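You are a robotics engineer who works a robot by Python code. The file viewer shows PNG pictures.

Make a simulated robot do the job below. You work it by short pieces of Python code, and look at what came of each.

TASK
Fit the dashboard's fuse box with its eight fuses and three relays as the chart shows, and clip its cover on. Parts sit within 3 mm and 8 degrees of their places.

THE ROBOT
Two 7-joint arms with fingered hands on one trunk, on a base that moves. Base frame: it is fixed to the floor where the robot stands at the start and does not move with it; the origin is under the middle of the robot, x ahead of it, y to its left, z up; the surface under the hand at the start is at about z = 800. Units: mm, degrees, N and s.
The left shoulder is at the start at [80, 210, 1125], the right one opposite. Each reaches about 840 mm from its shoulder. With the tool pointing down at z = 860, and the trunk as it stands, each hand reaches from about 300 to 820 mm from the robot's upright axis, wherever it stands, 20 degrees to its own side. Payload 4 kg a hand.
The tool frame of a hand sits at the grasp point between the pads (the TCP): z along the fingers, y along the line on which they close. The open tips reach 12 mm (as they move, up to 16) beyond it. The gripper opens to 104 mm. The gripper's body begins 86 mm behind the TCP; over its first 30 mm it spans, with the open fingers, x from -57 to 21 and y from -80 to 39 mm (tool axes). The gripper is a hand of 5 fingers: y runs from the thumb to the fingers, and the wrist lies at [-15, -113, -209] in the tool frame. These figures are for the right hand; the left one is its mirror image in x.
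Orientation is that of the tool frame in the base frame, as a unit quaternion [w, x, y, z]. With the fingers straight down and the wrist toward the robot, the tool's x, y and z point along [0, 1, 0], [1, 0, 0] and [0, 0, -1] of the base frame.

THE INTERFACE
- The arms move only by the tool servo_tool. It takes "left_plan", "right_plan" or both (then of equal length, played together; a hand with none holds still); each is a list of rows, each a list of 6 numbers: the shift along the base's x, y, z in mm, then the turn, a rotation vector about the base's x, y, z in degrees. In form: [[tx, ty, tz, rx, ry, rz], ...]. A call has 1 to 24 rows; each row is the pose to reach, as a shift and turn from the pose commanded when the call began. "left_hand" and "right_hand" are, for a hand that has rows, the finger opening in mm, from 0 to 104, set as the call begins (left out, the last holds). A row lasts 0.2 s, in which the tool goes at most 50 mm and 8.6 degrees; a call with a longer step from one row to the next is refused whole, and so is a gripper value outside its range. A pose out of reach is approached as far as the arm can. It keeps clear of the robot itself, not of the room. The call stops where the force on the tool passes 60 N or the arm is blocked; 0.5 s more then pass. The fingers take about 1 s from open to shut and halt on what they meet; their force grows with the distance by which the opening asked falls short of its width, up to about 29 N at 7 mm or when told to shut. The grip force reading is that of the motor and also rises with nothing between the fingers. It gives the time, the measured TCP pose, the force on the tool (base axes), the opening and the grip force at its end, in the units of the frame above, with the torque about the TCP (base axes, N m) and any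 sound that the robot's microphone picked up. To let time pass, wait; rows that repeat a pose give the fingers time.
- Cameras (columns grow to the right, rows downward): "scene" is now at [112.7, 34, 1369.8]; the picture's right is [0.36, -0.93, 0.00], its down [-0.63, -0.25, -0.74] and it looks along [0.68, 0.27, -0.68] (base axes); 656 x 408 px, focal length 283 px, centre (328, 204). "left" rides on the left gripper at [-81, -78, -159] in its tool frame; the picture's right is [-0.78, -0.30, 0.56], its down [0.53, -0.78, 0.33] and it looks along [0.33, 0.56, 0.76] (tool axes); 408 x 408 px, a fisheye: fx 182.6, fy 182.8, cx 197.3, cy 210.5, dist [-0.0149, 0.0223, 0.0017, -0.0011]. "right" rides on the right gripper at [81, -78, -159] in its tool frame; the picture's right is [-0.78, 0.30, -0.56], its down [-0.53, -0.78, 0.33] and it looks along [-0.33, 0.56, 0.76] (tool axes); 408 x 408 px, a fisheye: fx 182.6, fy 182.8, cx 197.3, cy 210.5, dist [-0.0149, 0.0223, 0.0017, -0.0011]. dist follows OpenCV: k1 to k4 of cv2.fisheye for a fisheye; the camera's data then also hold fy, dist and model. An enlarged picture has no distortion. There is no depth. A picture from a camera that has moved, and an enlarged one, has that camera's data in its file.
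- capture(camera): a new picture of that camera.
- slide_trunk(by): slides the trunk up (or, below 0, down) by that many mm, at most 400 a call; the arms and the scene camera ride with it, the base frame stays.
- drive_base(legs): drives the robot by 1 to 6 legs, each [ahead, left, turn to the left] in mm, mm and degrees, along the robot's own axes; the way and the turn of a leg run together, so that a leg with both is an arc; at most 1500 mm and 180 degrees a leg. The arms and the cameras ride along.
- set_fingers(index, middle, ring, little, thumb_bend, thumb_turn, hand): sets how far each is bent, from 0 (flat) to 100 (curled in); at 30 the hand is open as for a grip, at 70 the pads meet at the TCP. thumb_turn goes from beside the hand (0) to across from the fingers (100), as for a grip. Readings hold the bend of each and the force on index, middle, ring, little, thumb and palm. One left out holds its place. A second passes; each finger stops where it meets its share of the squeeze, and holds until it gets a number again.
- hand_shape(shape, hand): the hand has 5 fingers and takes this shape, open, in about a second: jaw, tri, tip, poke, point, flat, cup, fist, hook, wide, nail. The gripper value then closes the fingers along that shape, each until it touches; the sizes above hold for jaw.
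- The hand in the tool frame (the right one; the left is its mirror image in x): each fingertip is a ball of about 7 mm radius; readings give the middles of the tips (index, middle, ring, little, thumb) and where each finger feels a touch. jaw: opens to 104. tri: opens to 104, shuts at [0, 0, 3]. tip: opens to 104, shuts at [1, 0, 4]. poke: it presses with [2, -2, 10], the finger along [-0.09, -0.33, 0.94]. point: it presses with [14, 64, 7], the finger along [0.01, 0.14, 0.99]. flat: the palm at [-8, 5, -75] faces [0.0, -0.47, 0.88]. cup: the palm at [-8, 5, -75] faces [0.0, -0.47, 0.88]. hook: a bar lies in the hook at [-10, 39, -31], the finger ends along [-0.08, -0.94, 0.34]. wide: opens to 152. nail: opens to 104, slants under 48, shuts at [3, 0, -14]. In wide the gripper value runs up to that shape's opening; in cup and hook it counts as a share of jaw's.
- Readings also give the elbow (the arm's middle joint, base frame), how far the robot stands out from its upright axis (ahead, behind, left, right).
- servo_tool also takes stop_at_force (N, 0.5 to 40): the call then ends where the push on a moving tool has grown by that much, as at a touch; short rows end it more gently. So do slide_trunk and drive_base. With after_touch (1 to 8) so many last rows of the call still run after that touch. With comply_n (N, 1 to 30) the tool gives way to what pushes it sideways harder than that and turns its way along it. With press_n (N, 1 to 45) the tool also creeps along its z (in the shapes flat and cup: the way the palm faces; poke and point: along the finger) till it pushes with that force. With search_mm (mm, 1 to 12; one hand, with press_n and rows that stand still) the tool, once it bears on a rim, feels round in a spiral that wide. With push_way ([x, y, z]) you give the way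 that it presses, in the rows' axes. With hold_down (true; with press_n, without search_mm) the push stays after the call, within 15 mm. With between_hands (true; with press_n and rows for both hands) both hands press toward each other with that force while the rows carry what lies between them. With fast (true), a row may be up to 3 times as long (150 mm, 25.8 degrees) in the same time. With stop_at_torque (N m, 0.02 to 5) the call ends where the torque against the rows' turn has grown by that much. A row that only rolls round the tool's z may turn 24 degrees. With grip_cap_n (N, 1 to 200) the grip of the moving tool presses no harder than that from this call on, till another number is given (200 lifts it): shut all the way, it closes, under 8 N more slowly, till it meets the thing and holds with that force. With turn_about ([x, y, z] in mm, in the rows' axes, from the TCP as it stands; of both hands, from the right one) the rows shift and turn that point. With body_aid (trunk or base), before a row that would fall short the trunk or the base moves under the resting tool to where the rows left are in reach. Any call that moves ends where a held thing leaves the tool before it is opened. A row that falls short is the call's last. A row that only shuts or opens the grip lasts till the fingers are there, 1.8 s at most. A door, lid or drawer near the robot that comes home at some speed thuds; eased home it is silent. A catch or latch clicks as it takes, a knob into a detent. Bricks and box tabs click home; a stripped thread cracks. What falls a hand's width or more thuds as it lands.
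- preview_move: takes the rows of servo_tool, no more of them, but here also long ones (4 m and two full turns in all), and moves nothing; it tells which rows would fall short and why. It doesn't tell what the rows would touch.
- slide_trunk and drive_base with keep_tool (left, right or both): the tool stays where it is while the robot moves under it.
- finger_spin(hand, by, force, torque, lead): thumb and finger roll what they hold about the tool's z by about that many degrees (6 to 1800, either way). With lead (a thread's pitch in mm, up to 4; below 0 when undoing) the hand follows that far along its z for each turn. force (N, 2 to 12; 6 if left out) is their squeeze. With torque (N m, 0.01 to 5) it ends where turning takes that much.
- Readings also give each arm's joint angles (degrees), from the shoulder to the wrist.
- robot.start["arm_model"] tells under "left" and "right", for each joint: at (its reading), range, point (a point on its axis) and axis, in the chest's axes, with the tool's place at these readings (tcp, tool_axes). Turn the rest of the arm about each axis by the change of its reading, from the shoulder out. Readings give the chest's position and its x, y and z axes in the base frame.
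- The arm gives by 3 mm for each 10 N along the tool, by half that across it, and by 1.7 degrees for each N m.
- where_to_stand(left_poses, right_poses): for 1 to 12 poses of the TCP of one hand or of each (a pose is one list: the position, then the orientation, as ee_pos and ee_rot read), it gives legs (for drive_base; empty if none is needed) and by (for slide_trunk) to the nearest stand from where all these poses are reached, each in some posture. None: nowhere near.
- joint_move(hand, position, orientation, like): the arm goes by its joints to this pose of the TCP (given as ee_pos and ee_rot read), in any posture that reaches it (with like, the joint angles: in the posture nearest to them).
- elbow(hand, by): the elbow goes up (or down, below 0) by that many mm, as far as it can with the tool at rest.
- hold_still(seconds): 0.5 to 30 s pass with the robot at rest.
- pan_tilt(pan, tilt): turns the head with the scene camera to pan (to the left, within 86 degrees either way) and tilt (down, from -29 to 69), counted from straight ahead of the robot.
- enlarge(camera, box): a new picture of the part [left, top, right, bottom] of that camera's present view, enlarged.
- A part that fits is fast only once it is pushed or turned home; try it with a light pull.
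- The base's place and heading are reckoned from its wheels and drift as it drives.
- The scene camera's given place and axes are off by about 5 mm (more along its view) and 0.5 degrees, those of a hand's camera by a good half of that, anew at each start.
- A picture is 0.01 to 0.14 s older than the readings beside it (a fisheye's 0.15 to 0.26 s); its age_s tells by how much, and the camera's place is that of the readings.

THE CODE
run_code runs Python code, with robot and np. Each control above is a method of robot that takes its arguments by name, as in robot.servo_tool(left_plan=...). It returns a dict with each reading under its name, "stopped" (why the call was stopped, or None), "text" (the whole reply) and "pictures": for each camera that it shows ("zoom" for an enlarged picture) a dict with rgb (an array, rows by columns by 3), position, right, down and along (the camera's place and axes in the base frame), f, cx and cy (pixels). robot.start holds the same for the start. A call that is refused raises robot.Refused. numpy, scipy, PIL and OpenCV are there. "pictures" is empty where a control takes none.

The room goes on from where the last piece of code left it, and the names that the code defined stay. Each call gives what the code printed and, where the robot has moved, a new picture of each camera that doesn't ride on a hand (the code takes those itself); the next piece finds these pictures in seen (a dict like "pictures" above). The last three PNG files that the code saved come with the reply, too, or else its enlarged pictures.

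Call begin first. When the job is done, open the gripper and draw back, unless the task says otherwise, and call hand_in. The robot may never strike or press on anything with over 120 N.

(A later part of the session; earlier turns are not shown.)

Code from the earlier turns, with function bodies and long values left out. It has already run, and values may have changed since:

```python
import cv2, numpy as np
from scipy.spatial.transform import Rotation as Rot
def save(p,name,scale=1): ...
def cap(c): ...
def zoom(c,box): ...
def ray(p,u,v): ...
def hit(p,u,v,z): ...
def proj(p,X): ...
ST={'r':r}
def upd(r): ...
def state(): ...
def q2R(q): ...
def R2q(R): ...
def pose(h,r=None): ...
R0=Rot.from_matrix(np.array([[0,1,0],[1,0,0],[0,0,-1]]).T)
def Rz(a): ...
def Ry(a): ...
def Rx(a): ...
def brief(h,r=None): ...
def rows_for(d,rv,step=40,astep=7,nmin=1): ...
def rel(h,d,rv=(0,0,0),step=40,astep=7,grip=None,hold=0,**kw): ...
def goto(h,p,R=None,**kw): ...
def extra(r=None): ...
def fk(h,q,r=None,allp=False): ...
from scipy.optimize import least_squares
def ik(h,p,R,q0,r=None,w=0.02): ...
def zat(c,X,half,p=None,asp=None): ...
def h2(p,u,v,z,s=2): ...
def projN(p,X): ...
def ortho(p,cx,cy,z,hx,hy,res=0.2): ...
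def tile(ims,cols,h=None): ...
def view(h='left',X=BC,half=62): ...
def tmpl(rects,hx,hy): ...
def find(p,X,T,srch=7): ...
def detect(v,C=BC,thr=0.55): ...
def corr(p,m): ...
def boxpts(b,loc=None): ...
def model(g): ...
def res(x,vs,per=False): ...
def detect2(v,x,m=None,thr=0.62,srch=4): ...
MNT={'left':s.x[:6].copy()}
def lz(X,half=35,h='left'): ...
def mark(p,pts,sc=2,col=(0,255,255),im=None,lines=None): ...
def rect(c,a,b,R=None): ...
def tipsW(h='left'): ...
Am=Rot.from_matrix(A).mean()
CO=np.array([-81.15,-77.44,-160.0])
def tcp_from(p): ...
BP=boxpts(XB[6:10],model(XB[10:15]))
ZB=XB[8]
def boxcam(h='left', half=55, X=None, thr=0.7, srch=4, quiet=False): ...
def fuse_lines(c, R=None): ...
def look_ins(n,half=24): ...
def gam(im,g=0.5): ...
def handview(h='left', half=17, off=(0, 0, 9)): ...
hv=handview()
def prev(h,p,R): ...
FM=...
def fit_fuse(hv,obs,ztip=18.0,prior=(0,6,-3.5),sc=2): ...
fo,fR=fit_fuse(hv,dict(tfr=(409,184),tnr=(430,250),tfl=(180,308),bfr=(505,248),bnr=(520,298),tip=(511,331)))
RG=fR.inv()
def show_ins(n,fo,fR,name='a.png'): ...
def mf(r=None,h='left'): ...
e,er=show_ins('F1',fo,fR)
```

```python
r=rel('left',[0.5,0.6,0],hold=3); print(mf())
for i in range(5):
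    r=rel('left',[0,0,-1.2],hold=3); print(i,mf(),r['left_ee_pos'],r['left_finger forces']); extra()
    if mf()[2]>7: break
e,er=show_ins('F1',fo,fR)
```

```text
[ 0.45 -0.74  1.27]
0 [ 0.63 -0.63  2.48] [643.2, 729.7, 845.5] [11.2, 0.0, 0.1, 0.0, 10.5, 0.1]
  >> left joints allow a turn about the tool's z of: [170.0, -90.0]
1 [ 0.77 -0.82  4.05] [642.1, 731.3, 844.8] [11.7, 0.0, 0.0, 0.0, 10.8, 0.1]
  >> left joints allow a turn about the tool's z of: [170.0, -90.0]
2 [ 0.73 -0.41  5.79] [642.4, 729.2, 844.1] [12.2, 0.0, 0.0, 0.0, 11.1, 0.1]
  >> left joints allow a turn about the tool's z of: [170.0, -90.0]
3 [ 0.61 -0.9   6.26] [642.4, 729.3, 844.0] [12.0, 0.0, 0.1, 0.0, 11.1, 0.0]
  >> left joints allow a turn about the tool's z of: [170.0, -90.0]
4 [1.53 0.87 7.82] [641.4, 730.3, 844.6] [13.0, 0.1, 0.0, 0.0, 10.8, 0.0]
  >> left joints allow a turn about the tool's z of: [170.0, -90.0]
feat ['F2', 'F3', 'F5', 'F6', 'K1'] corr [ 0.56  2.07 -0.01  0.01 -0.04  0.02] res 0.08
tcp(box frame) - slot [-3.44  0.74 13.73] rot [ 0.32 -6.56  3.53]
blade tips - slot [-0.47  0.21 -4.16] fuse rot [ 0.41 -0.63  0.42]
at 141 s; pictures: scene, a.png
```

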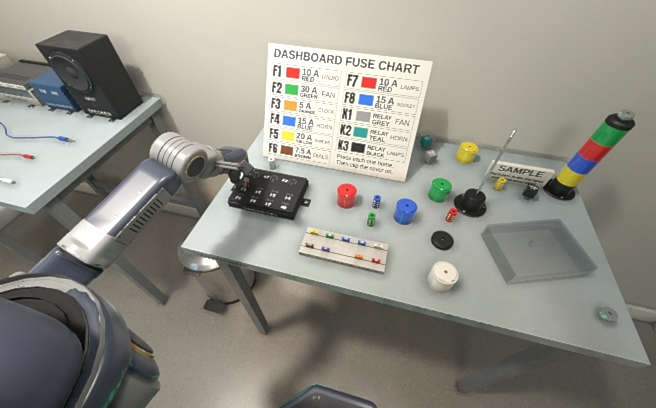

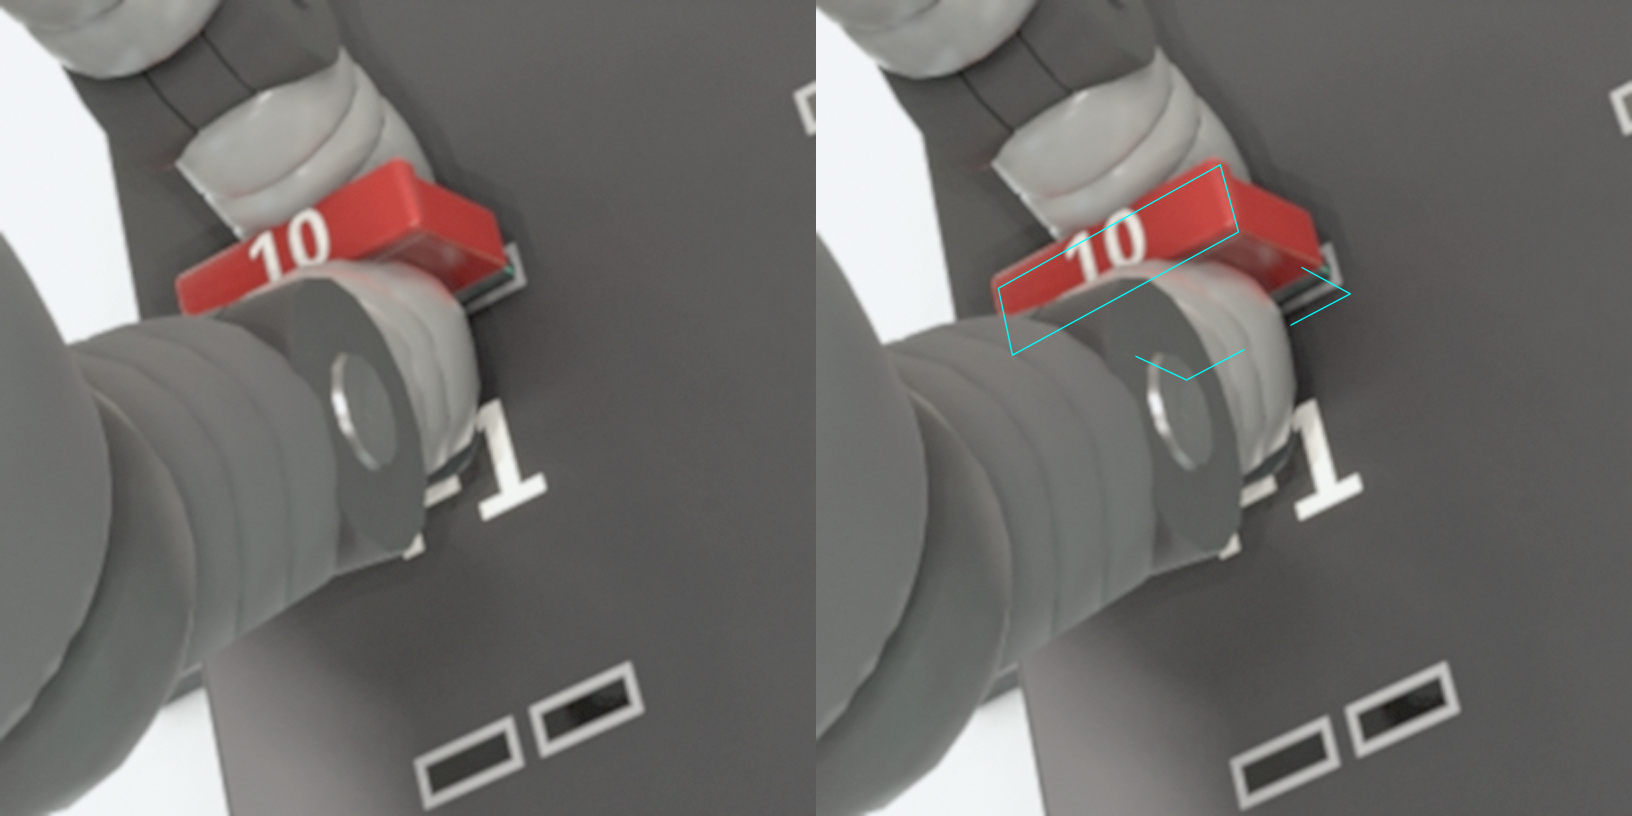

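```python
r=rel('left',[0,0,2.5],hold=2); print(mf())
r=rel('left',[0,0,0],grip=18,hold=4); print(mf(),r['left_fingertips'])
r=rel('left',[0,0,16],hold=1); state()
def check(n,name='a.png',half=20,zt=12.5):
    p,m,w=boxcam(X=BP[n]+[0,-15,0])
    z=corr(corr(zat('left',BP[n]+[0,0,6],half,p),MNT['left']),m); z['rgb']=gam(z['rgb'],0.6)
    im=mark(z,[],lines=rect(BP[n]+[0,0,zt],5.2,19.1)+rect(BP[n],4.2,18.4))
    if name: save(tile([mark(z,[]),im],2),name)
    return z
z=check('F1')
```

```text
[1.47 0.44 4.41]
[0.17 0.05 0.09] [[-0.7, 15.7, 4.2], [7.8, -4.5, -48.5], [24.8, -6.8, -55.1], [35.1, -8.6, -61.4], [-0.1, -16.3, 2.8]]
feat ['F2', 'F3', 'F5', 'F6', 'K1'] corr [ 0.35  0.8  -0.03  0.01 -0.04  0.02] res 0.07
at 146 s; pictures: scene, a.png
```

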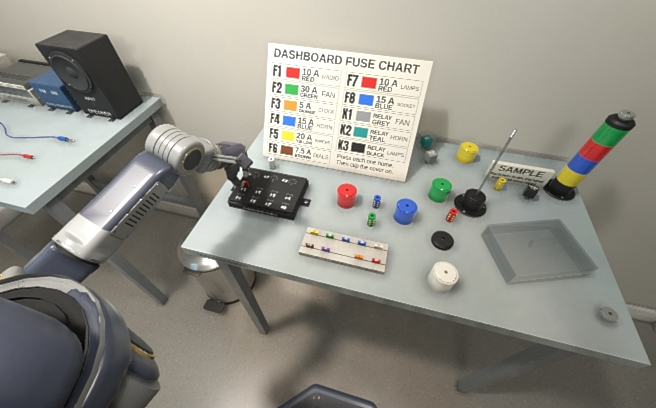

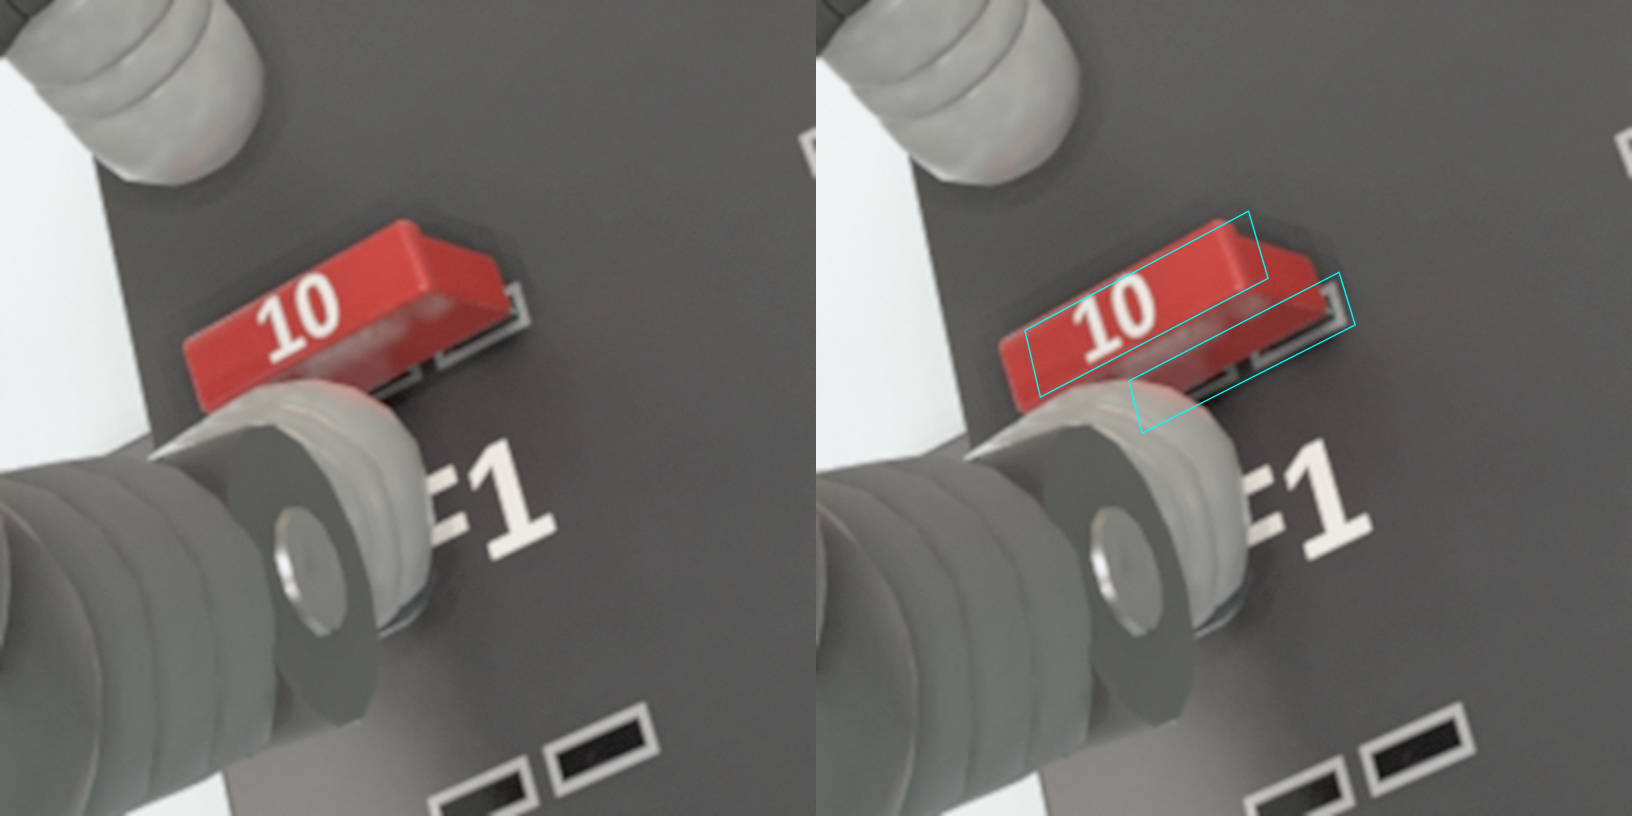

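```python
r=goto('left',BP['F1']+[0,0,50],R0)
r=upd(robot.hand_shape(shape='poke',hand='left')); print(r['left_fingertips'],r['left_gripper_width'])
tip=np.array(r['left_fingertips'][0])
def boxpose(quiet=True):
    state(); p,m,w=boxcam(quiet=quiet)
    A0=np.stack([w['right'],w['down'],w['along']],1)
    Rn=Rot.from_matrix(A0)*Rot.from_rotvec(MNT['left'][3:],degrees=True).inv(); pn=w['position']-Rn.apply(MNT['left'][:3])
    R=Rn*Am.inv(); return pn-R.apply(CO),R,p,m
r=goto('left',BP['F1']+[0,0,16+7+4]-R0.apply(tip),R0,hold=2)
t,R,p,m=boxpose(False); c=t+R.apply(tip); print(c-BP['F1'])
z=corr(corr(zat('left',c,24,p),MNT['left']),m); z['rgb']=gam(z['rgb'],0.6)
save(mark(z,[c,BP['F1']+[0,0,16]]),'a.png')
```

```text
[[-1.8, 4.8, 3.6], [8.9, -3.8, -45.5], [26.0, -7.9, -48.6], [38.0, -8.6, -55.2], [-12.0, 1.2, -37.6]] 0.0
feat ['F2', 'F3', 'F5', 'F6', 'K1'] corr [ 0.4   0.25 -0.67  0.06 -0.03  0.11] res 0.11
[-2.09 -0.96 27.36]
at 150 s; pictures: scene, a.png
```

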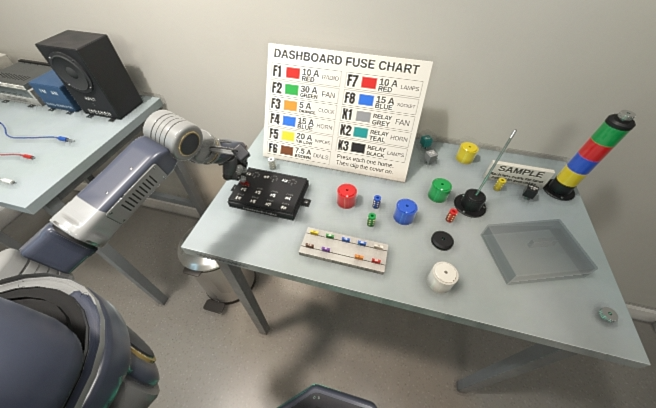

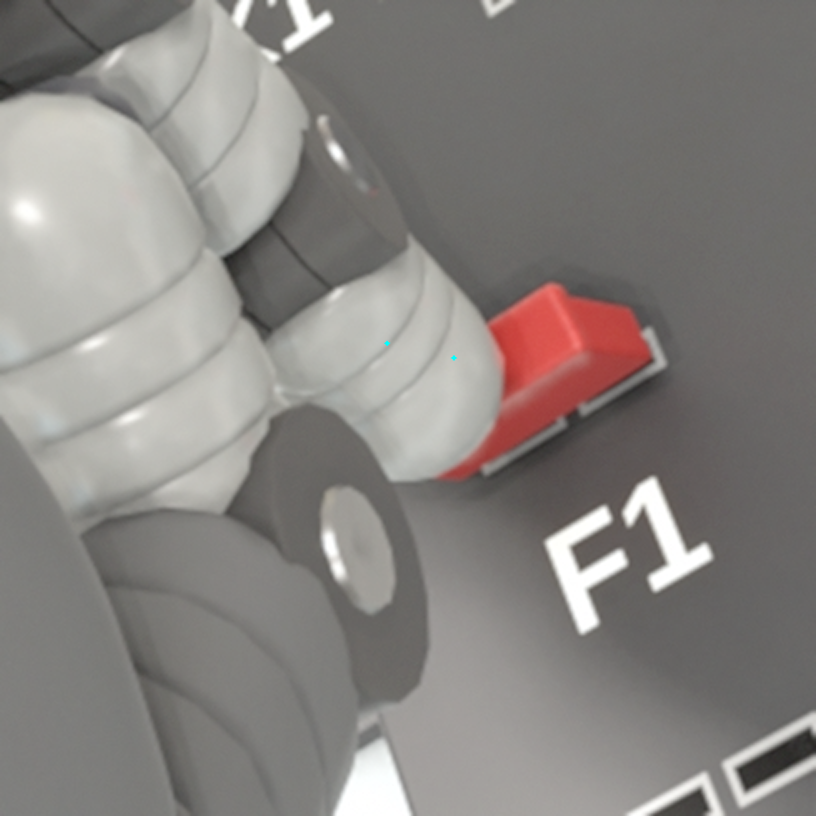

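```python
print(ST['r']['left_fingertips'])
PK=np.array([-2.0,1.0,3.5])
c=t+R.apply(PK); d=BP['F1']+[-0.5,0,24]-c; print(d)
r=rel('left',d,hold=2)
for i in range(12):
    r=rel('left',[0,0,-1.5],hold=2); print(i,mf(),r['left_ee_pos'],r['left_fingertips'][0],[l for l in r['text'].split('\n') if 'sound' in l or 'click' in l])
    if mf()[2]>18: break
t,R,p,m=boxpose(False); print(t+R.apply(PK)-BP['F1'])
z=corr(corr(zat('left',BP['F1']+[0,0,12],24,p),MNT['left']),m); z['rgb']=gam(z['rgb'],0.6)
save(mark(z,[]),'a.png')
```

```text
[[-1.7, 1.5, 2.6], [9.1, -4.3, -47.6], [24.3, -6.9, -55.2], [36.6, -8.8, -61.8], [-6.0, -3.0, -40.5]]
[ 5.4   1.13 -3.44]
0 [0.54 0.34 2.68] [644.4, 732.8, 854.8] [-2.9, -3.1, 2.5] []
1 [ 0.05 -0.36  1.09] [644.3, 732.1, 854.8] [-3.1, -5.4, 1.1] []
2 [-0.04 -0.06 -0.33] [643.4, 729.9, 852.3] [-2.3, 0.8, 2.9] []
3 [-0.11  0.17 -0.02] [644.1, 731.8, 849.0] [-2.3, -0.1, 3.0] []
4 [-0.02 -0.32 -0.04] [643.7, 730.5, 849.6] [-2.3, -0.1, 3.0] []
5 [0.26 0.13 0.18] [644.0, 730.7, 847.0] [-2.3, -0.1, 3.0] []
6 [0.58 0.38 0.13] [644.8, 731.8, 846.0] [-2.3, -0.1, 3.0] []
7 [-0.25  0.08  0.23] [644.1, 730.6, 845.6] [-2.3, -0.1, 3.0] []
8 [ 0.13 -0.31 -0.22] [644.6, 731.3, 842.5] [-2.3, -0.1, 3.0] []
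9 [ 0.46  0.34 -0.21] [643.6, 731.7, 842.1] [-2.3, -0.1, 3.0] []
10 [0.31 0.23 0.48] [643.6, 731.5, 841.7] [-2.3, -0.1, 3.0] []
11 [0.24 0.57 3.22] [644.3, 730.1, 841.0] [-2.3, -0.1, 3.0] []
feat ['F2', 'F3', 'F5', 'F6', 'K1'] corr [ 0.61  0.21  0.19  0.05 -0.04  0.05] res 0.09
[ 1.38 -0.31  7.1 ]
at 160 s; pictures: scene, a.png
```

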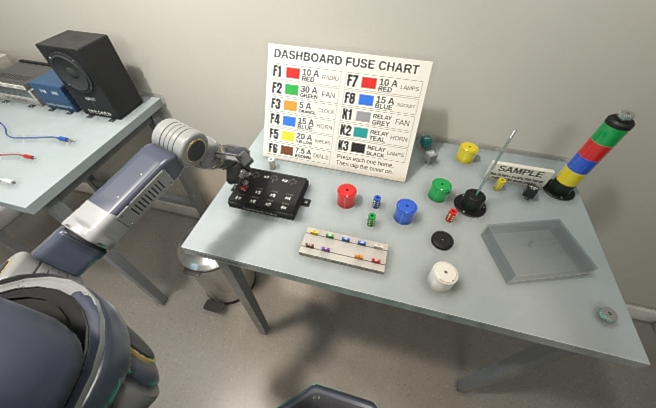

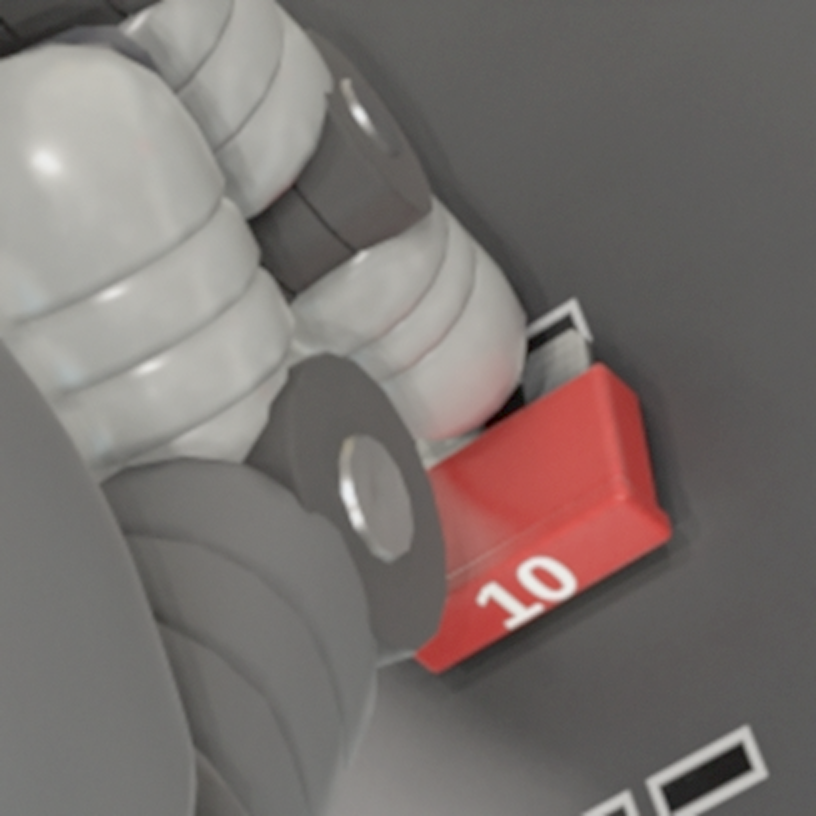

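```python
r=rel('left',[1,0,25],step=8)
r=goto('left',[700,800,870],R0,hold=1); brief('left'); state()
p,m,w=boxcam(X=BP['F1']+[-10,-20,0],half=50)
z=corr(corr(zat('left',BP['F1']+[-8,0,0],17,p),MNT['left']),m); z['rgb']=gam(z['rgb'],0.6)
z2=corr(corr(zat('left',BP['F5']+[0,0,0],17,p),MNT['left']),m); z2['rgb']=gam(z2['rgb'],0.5)
print(z['position'])
save(tile([ortho(z,635,729.4,ZB+4.5,16,16,0.04),ortho(z2,*BP['F5'],16,16,0.04)],2),'a.png')
```

```text
left pos [699.9 801.1 871.3] rot [-0.08  0.08 -0.08] F [0.6 0.2 0. ] w 0.0 gf 0.0 stop None
feat ['F2', 'F3', 'F5', 'F6', 'F7', 'K1'] corr [ 1.55  0.42 -0.05  0.03  0.13  0.08] res 0.11
[ 619.87  718.85 1032.4 ]
at 163 s; pictures: scene, a.png
```

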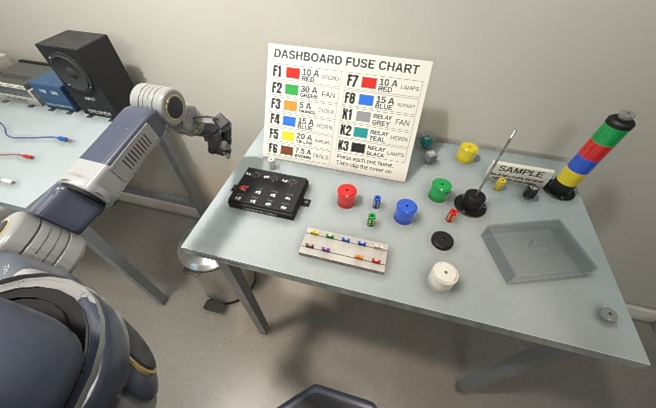

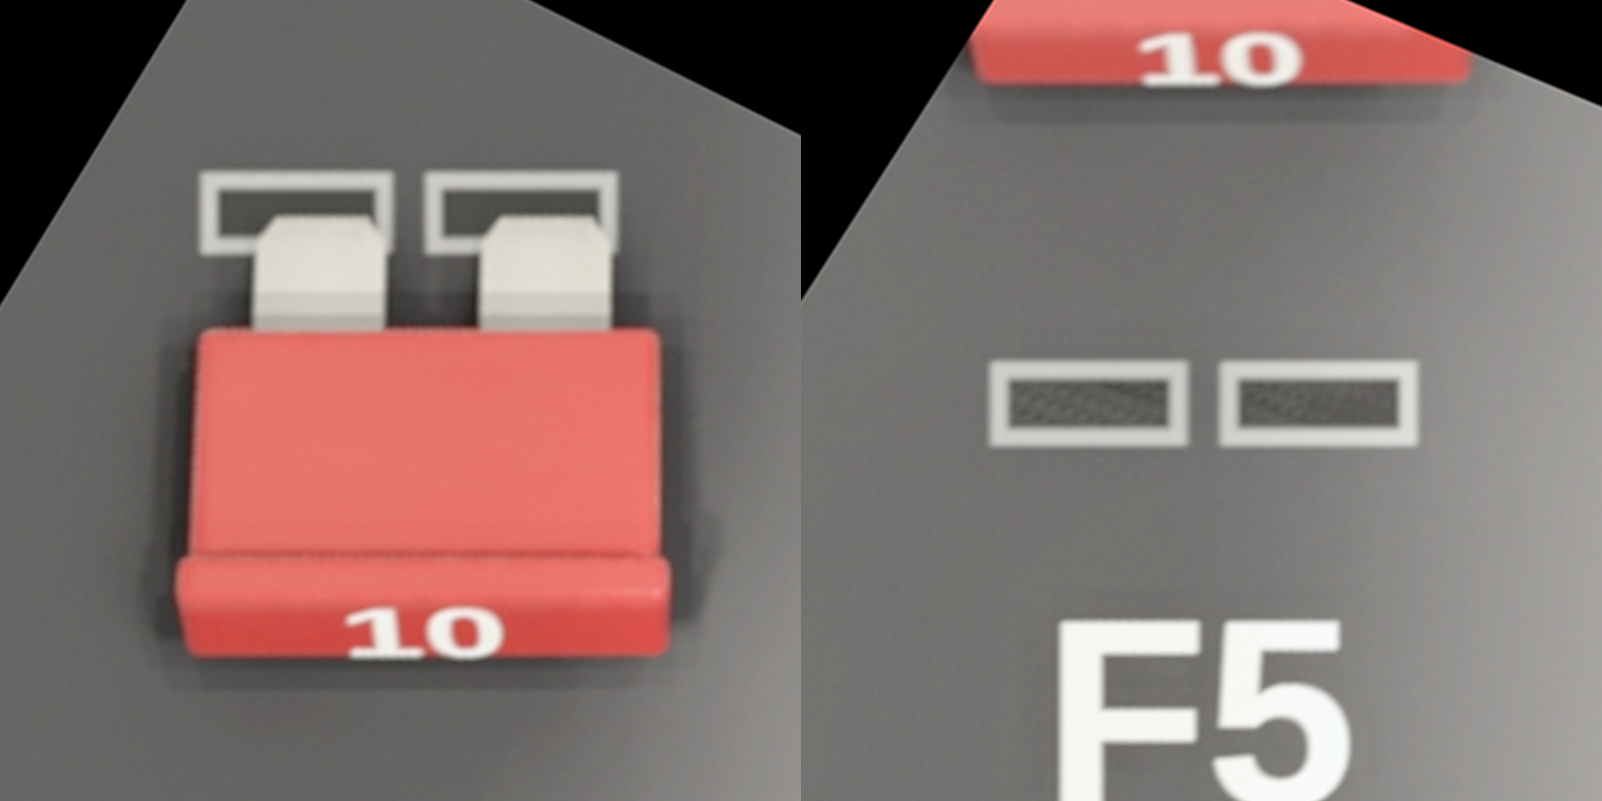

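```python
ztop=z
r=goto('left',[600,770,900],R0)
r=goto('left',[590,700,890],Rz(20)*Rx(30)*R0,hold=1); brief('left'); state(); extra()
p,m,w=boxcam(X=BP['F2']+[-5,0,0],half=50)
z=corr(corr(zat('left',BP['F1']+[-8,0,4],17,p),MNT['left']),m); z['rgb']=gam(z['rgb'],0.6); print(z['position'])
zside=z
save(tile([mark(ztop,[]),mark(z,[])],2),'a.png')
zs=zat('scene',BP['F1'],34); save(zs,'b.png',2)
```

```text
left pos [589.1 699.7 893.1] rot [29.56  5.35 19.6 ] F [-0.6  0.4  0.6] w 0.0 gf 0.0 stop None
feat ['F2', 'F3', 'F4', 'F5', 'F6', 'F7', 'K1', 'K2'] corr [ 2.22  0.89 -0.21  0.42 -0.37 -0.02] res 0.11
[565.05 529.41 991.07]
at 166 s; pictures: scene, a.png, b.png
```

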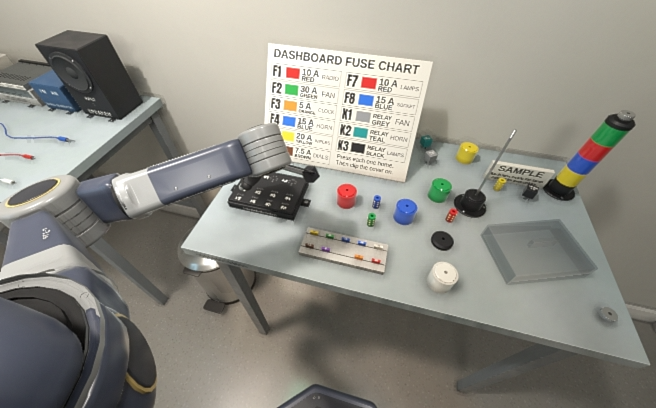

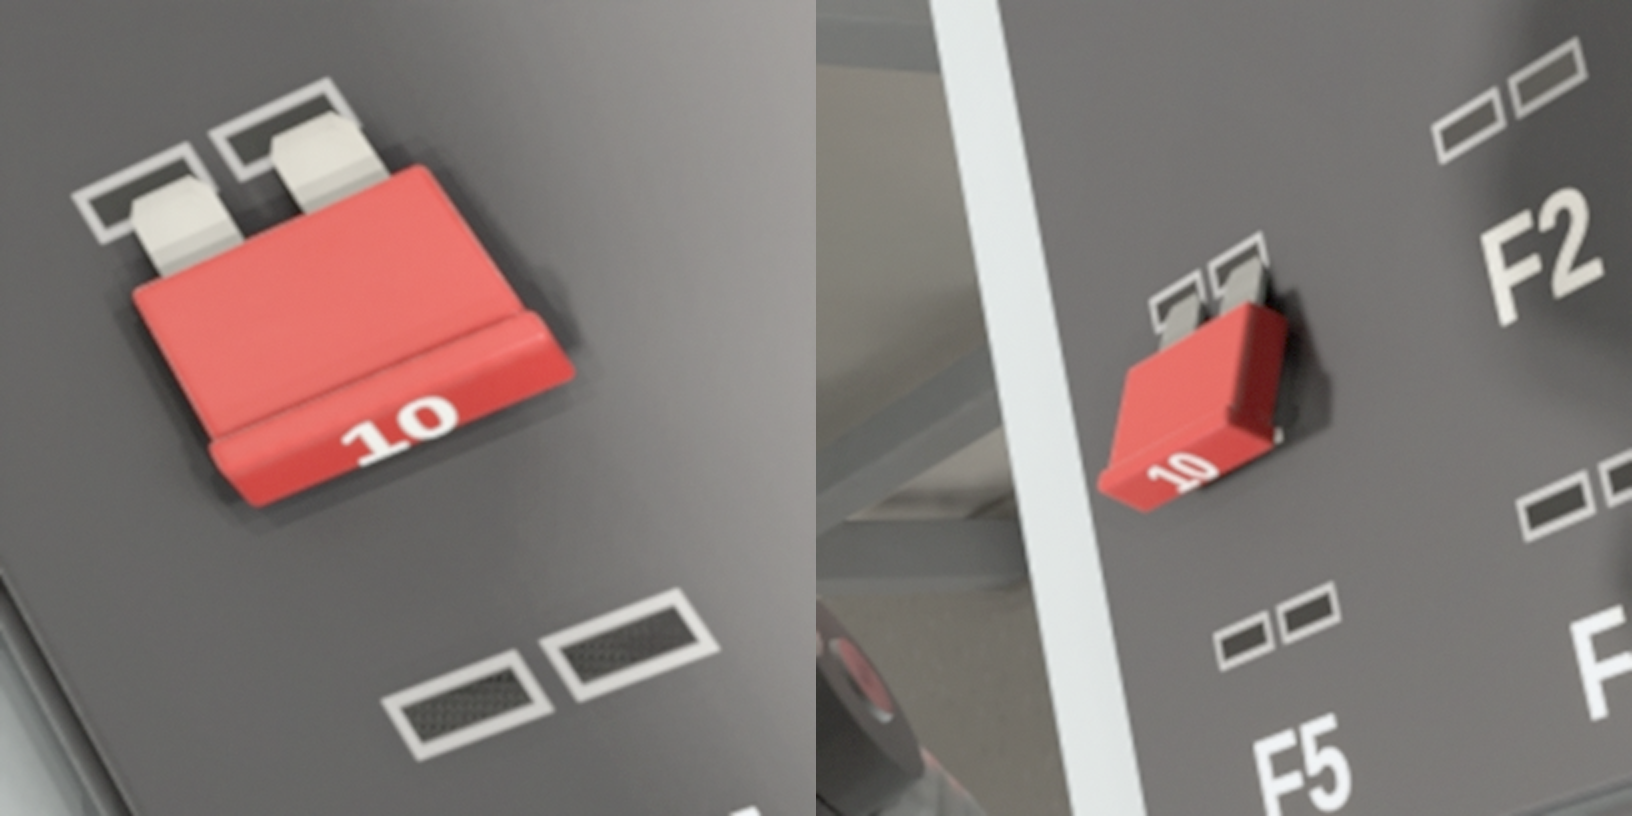

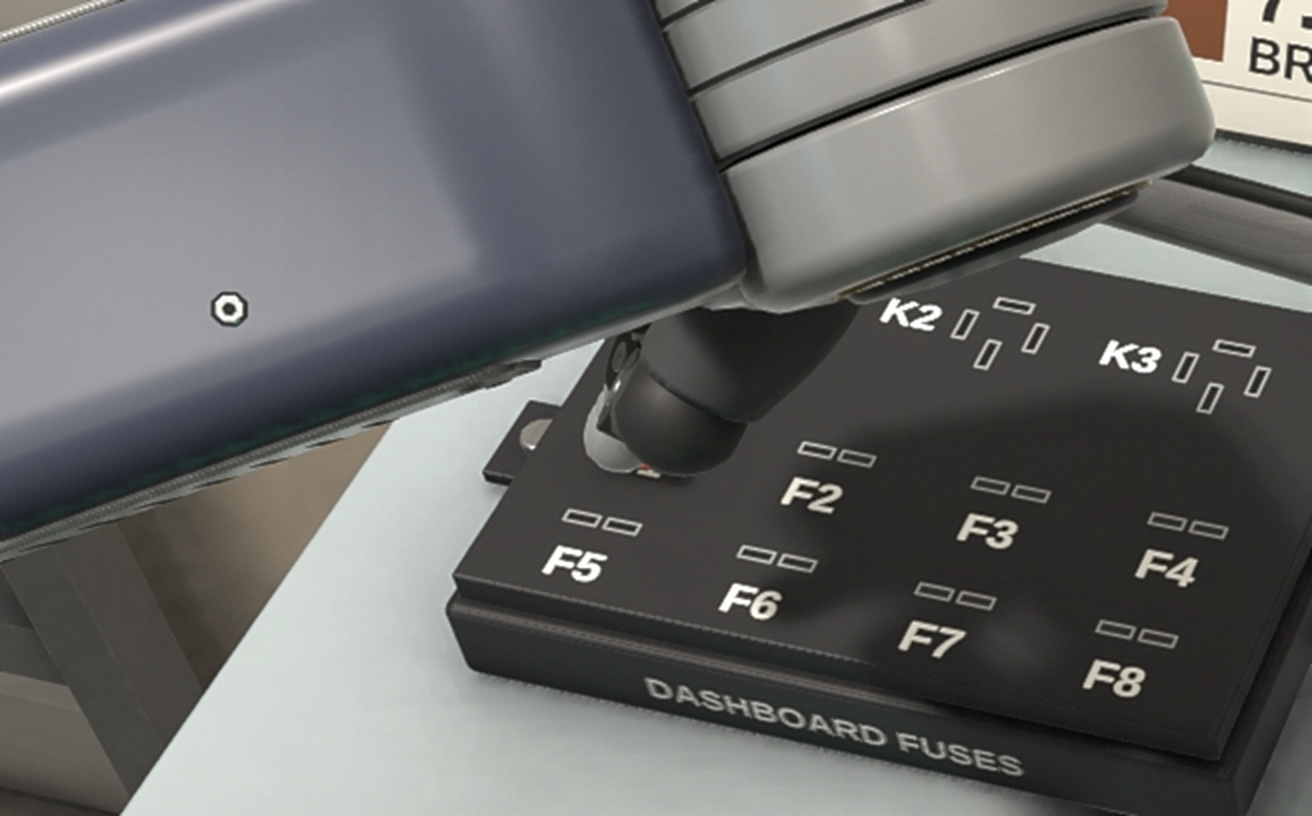

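```python
def tri(obs,sc=2):
    A=np.zeros((3,3)); b=np.zeros(3); rs=[]
    for p,(u,v) in obs:
        d=ray(p,(u+.5)/sc-.5,(v+.5)/sc-.5); M=np.eye(3)-np.outer(d,d); A+=M; b+=M@p['position']; rs.append((M,p['position']))
    X=np.linalg.solve(A,b); return X,max(np.linalg.norm(M@(X-o)) for M,o in rs)
FM.update(tnl=[-2.6,9.55,18.7],bfl=[2.1,9.2,6.2])
pts=dict(tfr=((541,322),(412,420)),tnr=((576,376),(458,442)),tfl=((212,457),(282,486)),tnl=((256,507),(330,514)),bfr=((422,163),(436,300)),bfl=((132,294),(312,369)),tip=((308,121),(434,264)))
W={}
for k,(a,b) in pts.items():
    W[k],e_=tri([(ztop,a),(zside,b)]); print(k,W[k]-[0,0,ZB],round(e_,2))
A=np.array([FM[k] for k in W]); B=np.array([W[k] for k in W])
Rf,_=Rot.align_vectors(B-B.mean(0),A-A.mean(0)); of=B.mean(0)-Rf.apply(A.mean(0)); print(of-BP['F1'],Rf.as_rotvec(degrees=True)); print(B-of-Rf.apply(A))
```

```text
tfr [627.42 718.81   9.  ] 0.35
tnr [624.98 718.78   4.88] 0.16
tfl [627.56 737.98   9.14] 0.27
tnl [624.7  737.69   4.87] 0.09
bfr [637.78 719.13   3.8 ] 0.08
bfl [637.76 737.38   4.1 ] 0.09
tip [642.75 723.27  -0.21] 0.15
[-0.08 -1.24 -0.57] [ -0.19 -65.79  -0.23]
[[ 0.48  0.09 -0.47]
 [ 0.18  0.05  0.15]
 [ 0.54  0.16 -0.32]
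 [-0.19 -0.13  0.15]
 [-0.35  0.12 -0.09]
 [-0.46 -0.03  0.22]
 [-0.2  -0.26  0.36]]
at 166 s; pictures: none, as the robot has not moved
```

```python
Rp=Ry(-45)*Rz(-90)*R0
G=np.array([627.6,728.3,ZB+7.3]); MID=np.array([0,0,3.5])
r=goto('left',[600,720,930],R0)
r=upd(robot.hand_shape(shape='tip',hand='left'))
r=rel('left',[0,0,0],grip=28,hold=4)
prev('left',G+[0,0,60],Rz(-90)*R0)
r=goto('left',G+[0,0,70],Rz(-90)*R0); brief('left'); print(r['left_joint angles'],r['left_elbow']); extra()
prev('left',G-Rp.apply(MID),Rp)
r=goto('left',G+[0,0,25]-Rp.apply(MID),Rp,hold=2); brief('left'); print(r['left_joint angles'],r['left_elbow'],r['left_fingertips']); extra()
t,R,p,m=boxpose(False); print(t+R.apply(MID)-G,(R*Rp.inv()).as_rotvec(degrees=True))
z=corr(corr(zat('left',G+[0,0,12],35,p),MNT['left']),m); z['rgb']=gam(z['rgb'],0.6)
ft=ST['r']['left_fingertips']
save(mark(z,[t+R.apply(ft[0]),t+R.apply(ft[4])]+list(W.values())),'a.png')
```

```text
['every row is in reach', 'left fingertips at the last pose, as now bent (base frame): [[627.0, 709.0, 894.0], [636.0, 734.0, 945.0], [652.0, 737.0, 954.0], [664.0, 738.0, 960.0], [627.0, 752.0, 895.0]]']
left pos [626.5 729.1 909.4] rot [ -0.45  -0.09 -90.23] F [ 0.1 -0.4 -0.3] w 27.5 gf 0.1 stop None
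[51.1, 77.7, -63.0, 48.2, 100.5, -103.7, -90.0] [349.3, 820.8, 1052.4]
  >> left joints allow a turn about the tool's z of: [30.0, -260.0]
['every row is in reach', 'left fingertips at the last pose, as now bent (base frame): [[629.0, 708.0, 836.0], [599.0, 733.0, 878.0], [604.0, 736.0, 896.0], [608.0, 737.0, 909.0], [628.0, 751.0, 837.0]]']
left pos [625.2 730.8 865.2] rot [ 35.18 -34.99 -84.59] F [ 0.2 -0.3  0.1] w 27.5 gf 0.0 stop None
[78.3, 49.3, -62.1, 85.1, 90.5, -75.0, -115.2] [209.7, 805.6, 920.2] [[0.1, 21.0, 4.0], [9.1, -4.3, -47.6], [25.3, -7.3, -56.6], [37.8, -7.8, -62.7], [0.1, -21.7, 2.8]]
  >> left joints allow a turn about the tool's z of: [180.0, -130.0]
feat ['F3', 'F5', 'F6', 'F7'] corr [ 0.98 -0.51 -3.45  0.22 -0.14 -0.17] res 0.34
[-1.48  2.89 25.42] [-0.2   0.2   0.23]
at 177 s; pictures: scene, a.png
```

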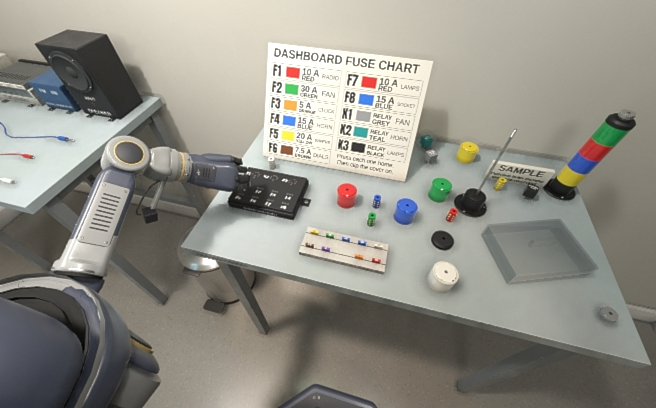

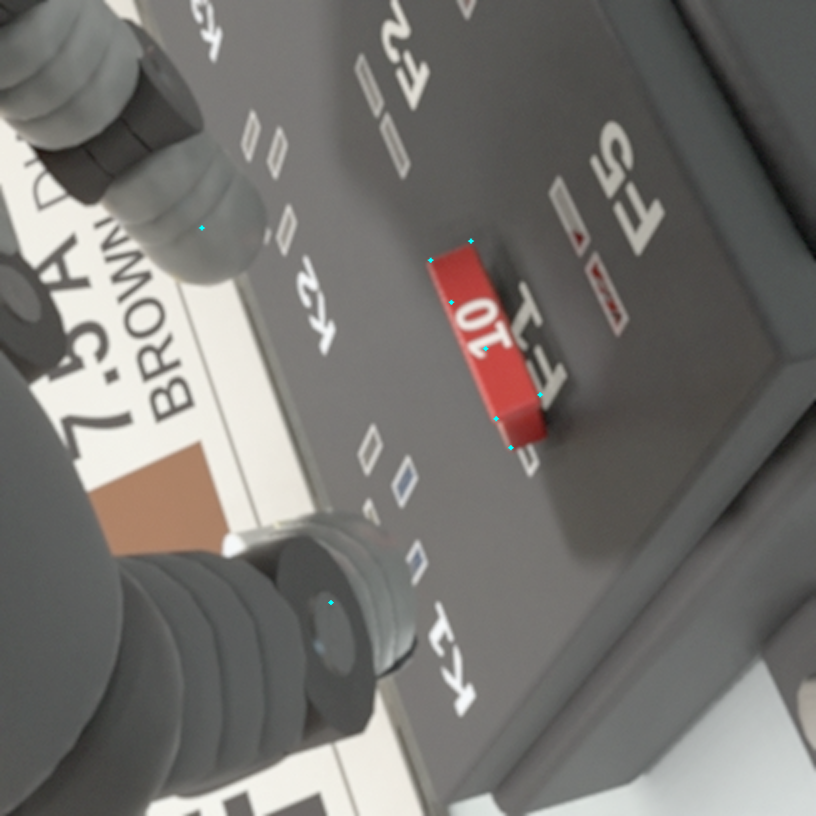

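```python
def showG(half=28):
    t,R,p,m=boxpose(False); e=t+R.apply(MID)-G; print('err',e)
    z=corr(corr(zat('left',G+[0,0,2],half,p),MNT['left']),m); z['rgb']=gam(z['rgb'],0.6)
    ft=ST['r']['left_fingertips']
    return e,mark(z,[t+R.apply(ft[0]),t+R.apply(ft[4])]+list(W.values()))
e=t+R.apply(MID)-G
r=rel('left',[-e[0],-e[1],0]); r=rel('left',[0,0,8-e[2]],step=6,hold=2); e,im1=showG()
r=rel('left',[-e[0],-e[1],3-e[2]],hold=3); print(mf()); e,im2=showG()
save(tile([im1,im2],2),'a.png')
```

```text
feat ['F7'] corr [-0.43 -0.49 -0.07  0.04 -0.04 -0.  ] res 0.01
err [ 1.28 -2.55  6.83]
[ 0.29 -0.31 -0.13]
feat [] corr [0. 0. 0. 0. 0. 0.] res None
err [0.4  0.15 4.72]
at 180 s; pictures: scene, a.png
```

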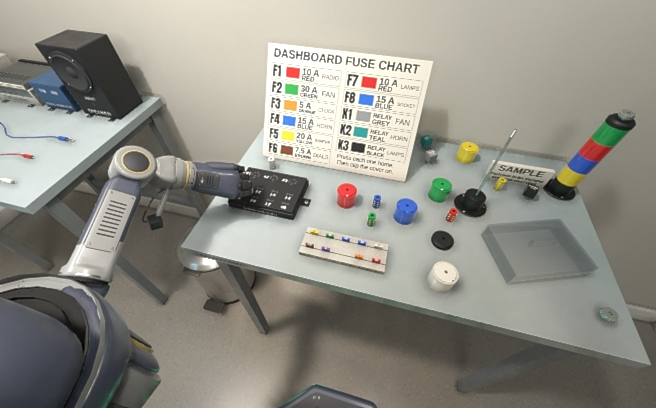

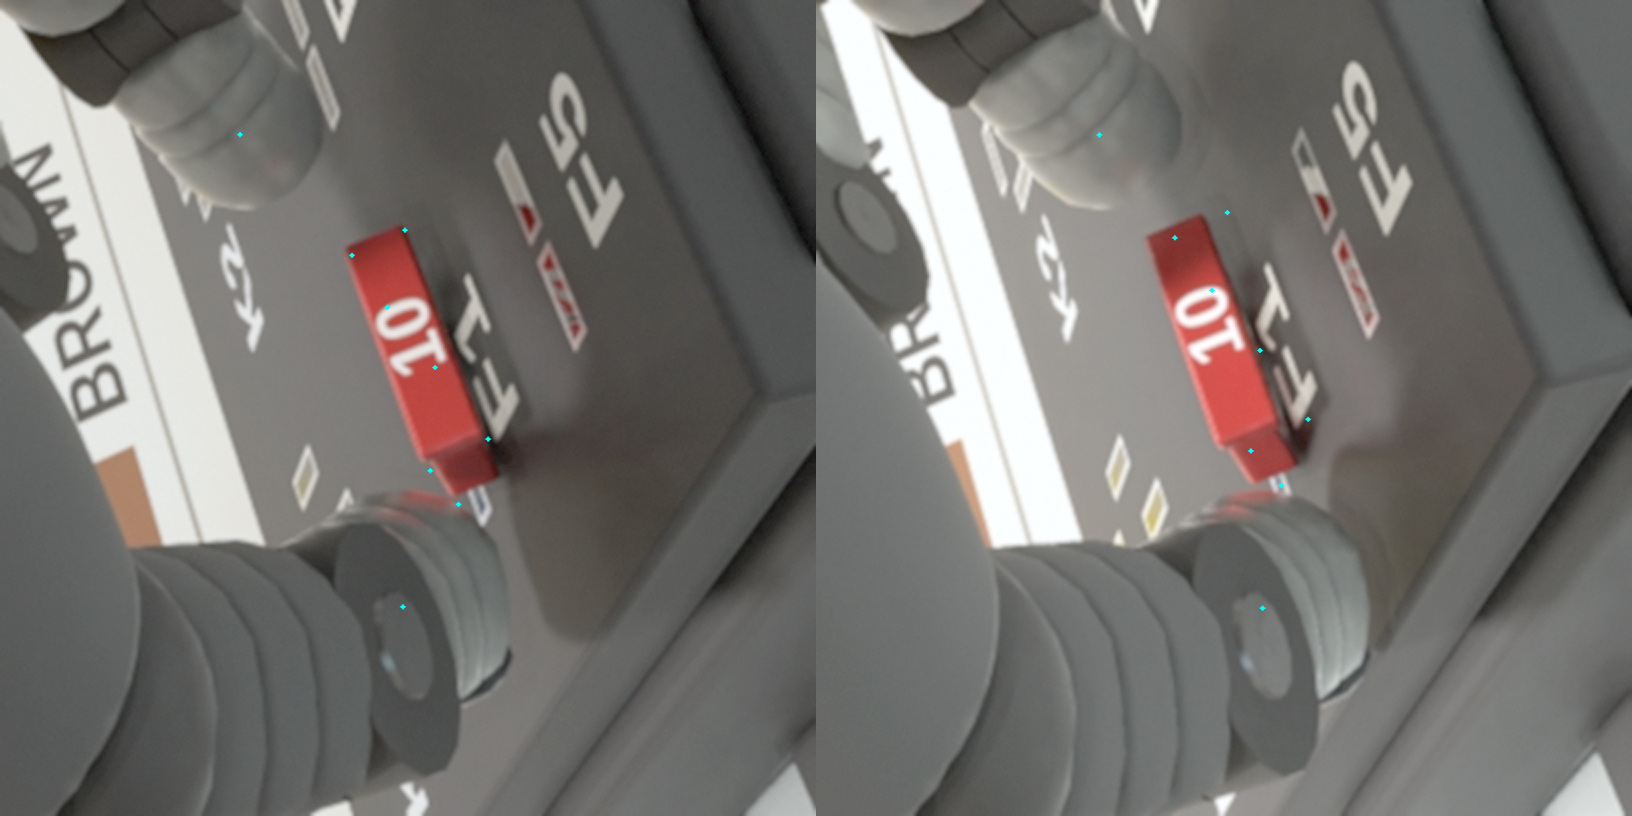

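```python
r=rel('left',[1.0,0,-1.5],hold=3); print(mf(),r['left_finger forces'])
for i in range(4):
    if mf()[2]>0.8: break
    r=rel('left',[0,0,-0.8],hold=3); print(mf(),r['left_finger forces'],r['left_ee_pos'])
e,im2=showG()
zs=zat('scene',G,34); zs['rgb']=gam(zs['rgb'],0.6)
save(tile([im2,mark(zs,[],sc=4)[408:1224,904:1720]],2),'a.png')
```

```text
[-0.07 -0.2   0.01] [0.0, 0.0, 0.0, 0.0, 0.0, 0.0]
[0.14 0.59 0.89] [0.1, 0.0, 0.0, 0.0, 0.9, 0.0] [627.1, 728.9, 840.9]
feat [] corr [0. 0. 0. 0. 0. 0.] res None
err [ 2.97 -0.11  1.83]
at 183 s; pictures: scene, a.png
```

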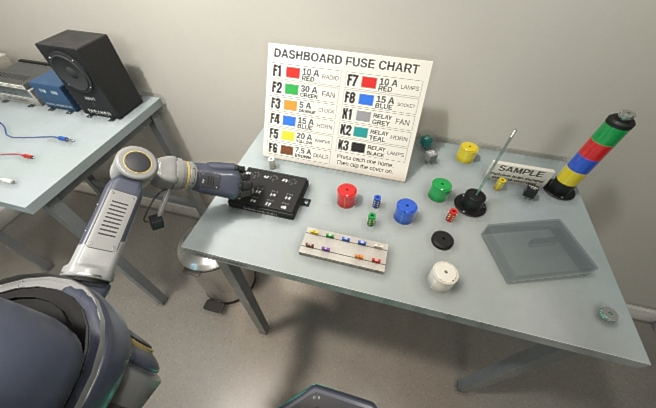

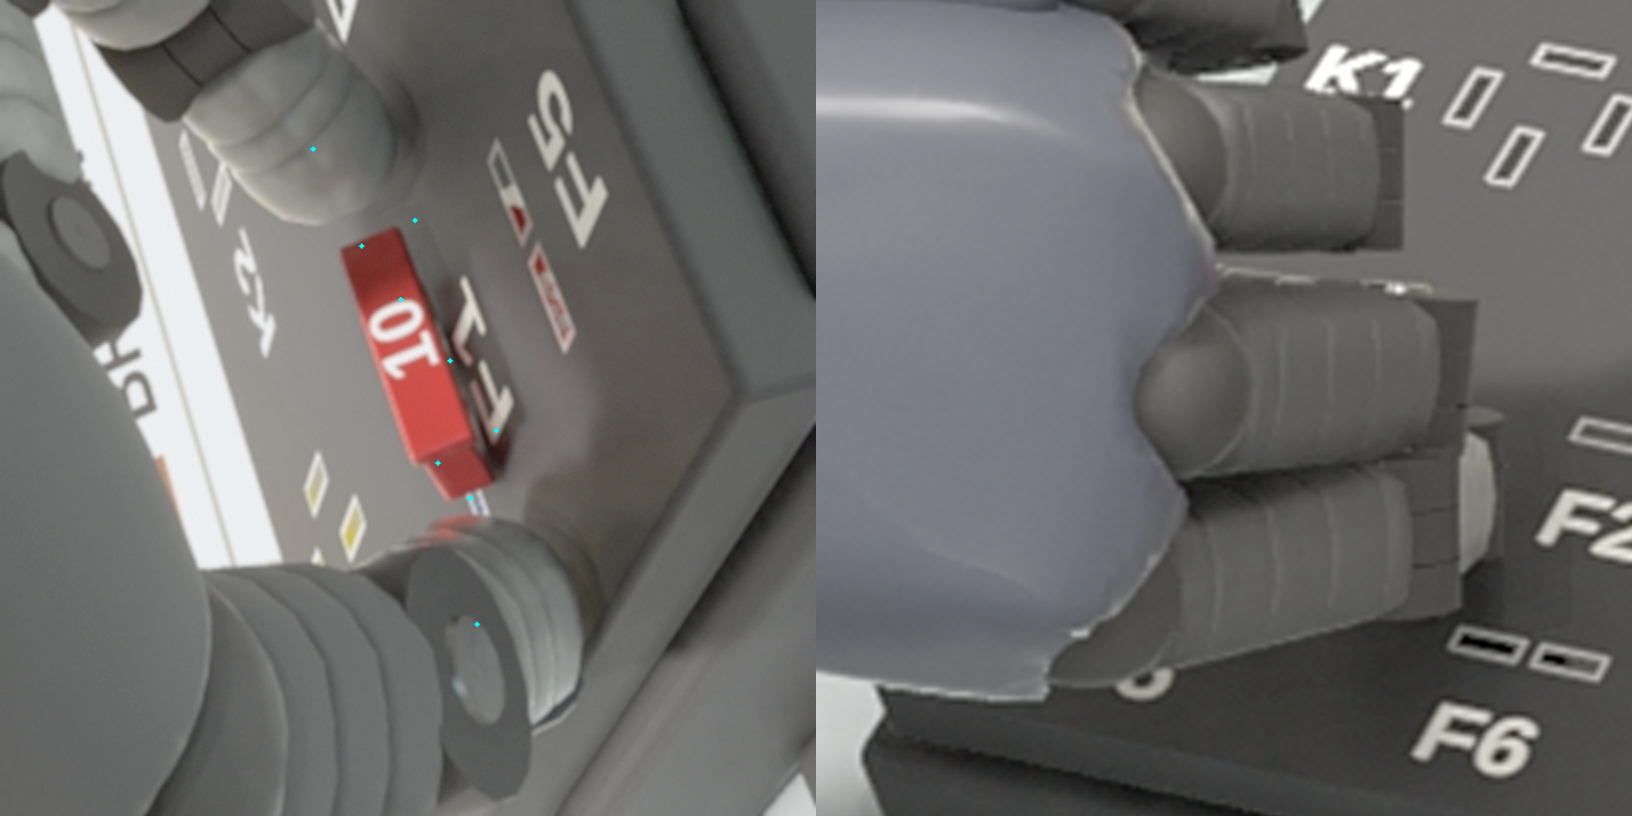

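```python
r=rel('left',[0,0,0],grip=8,hold=8,grip_cap_n=7); brief('left'); print(r['left_fingertips'],r['left_finger forces'],mf())
e,im2=showG(24)
save(im2,'a.png')
```

```text
left pos [627.1 728.6 841.1] rot [ 34.92 -35.11 -84.73] F [ 0.9 -0.4  1.6] w 17.5 gf 3.1 stop None
[[-0.3, 15.4, 3.8], [9.4, -4.3, -54.4], [24.8, -5.9, -59.8], [36.3, -7.1, -65.1], [0.0, -15.8, 2.4]] [4.4, 0.1, 0.1, 0.0, 2.2, 0.0] [ 0.15 -0.33  1.72]
feat [] corr [0. 0. 0. 0. 0. 0.] res None
err [ 3.16 -0.45  2.  ]
at 185 s; pictures: scene, a.png
```

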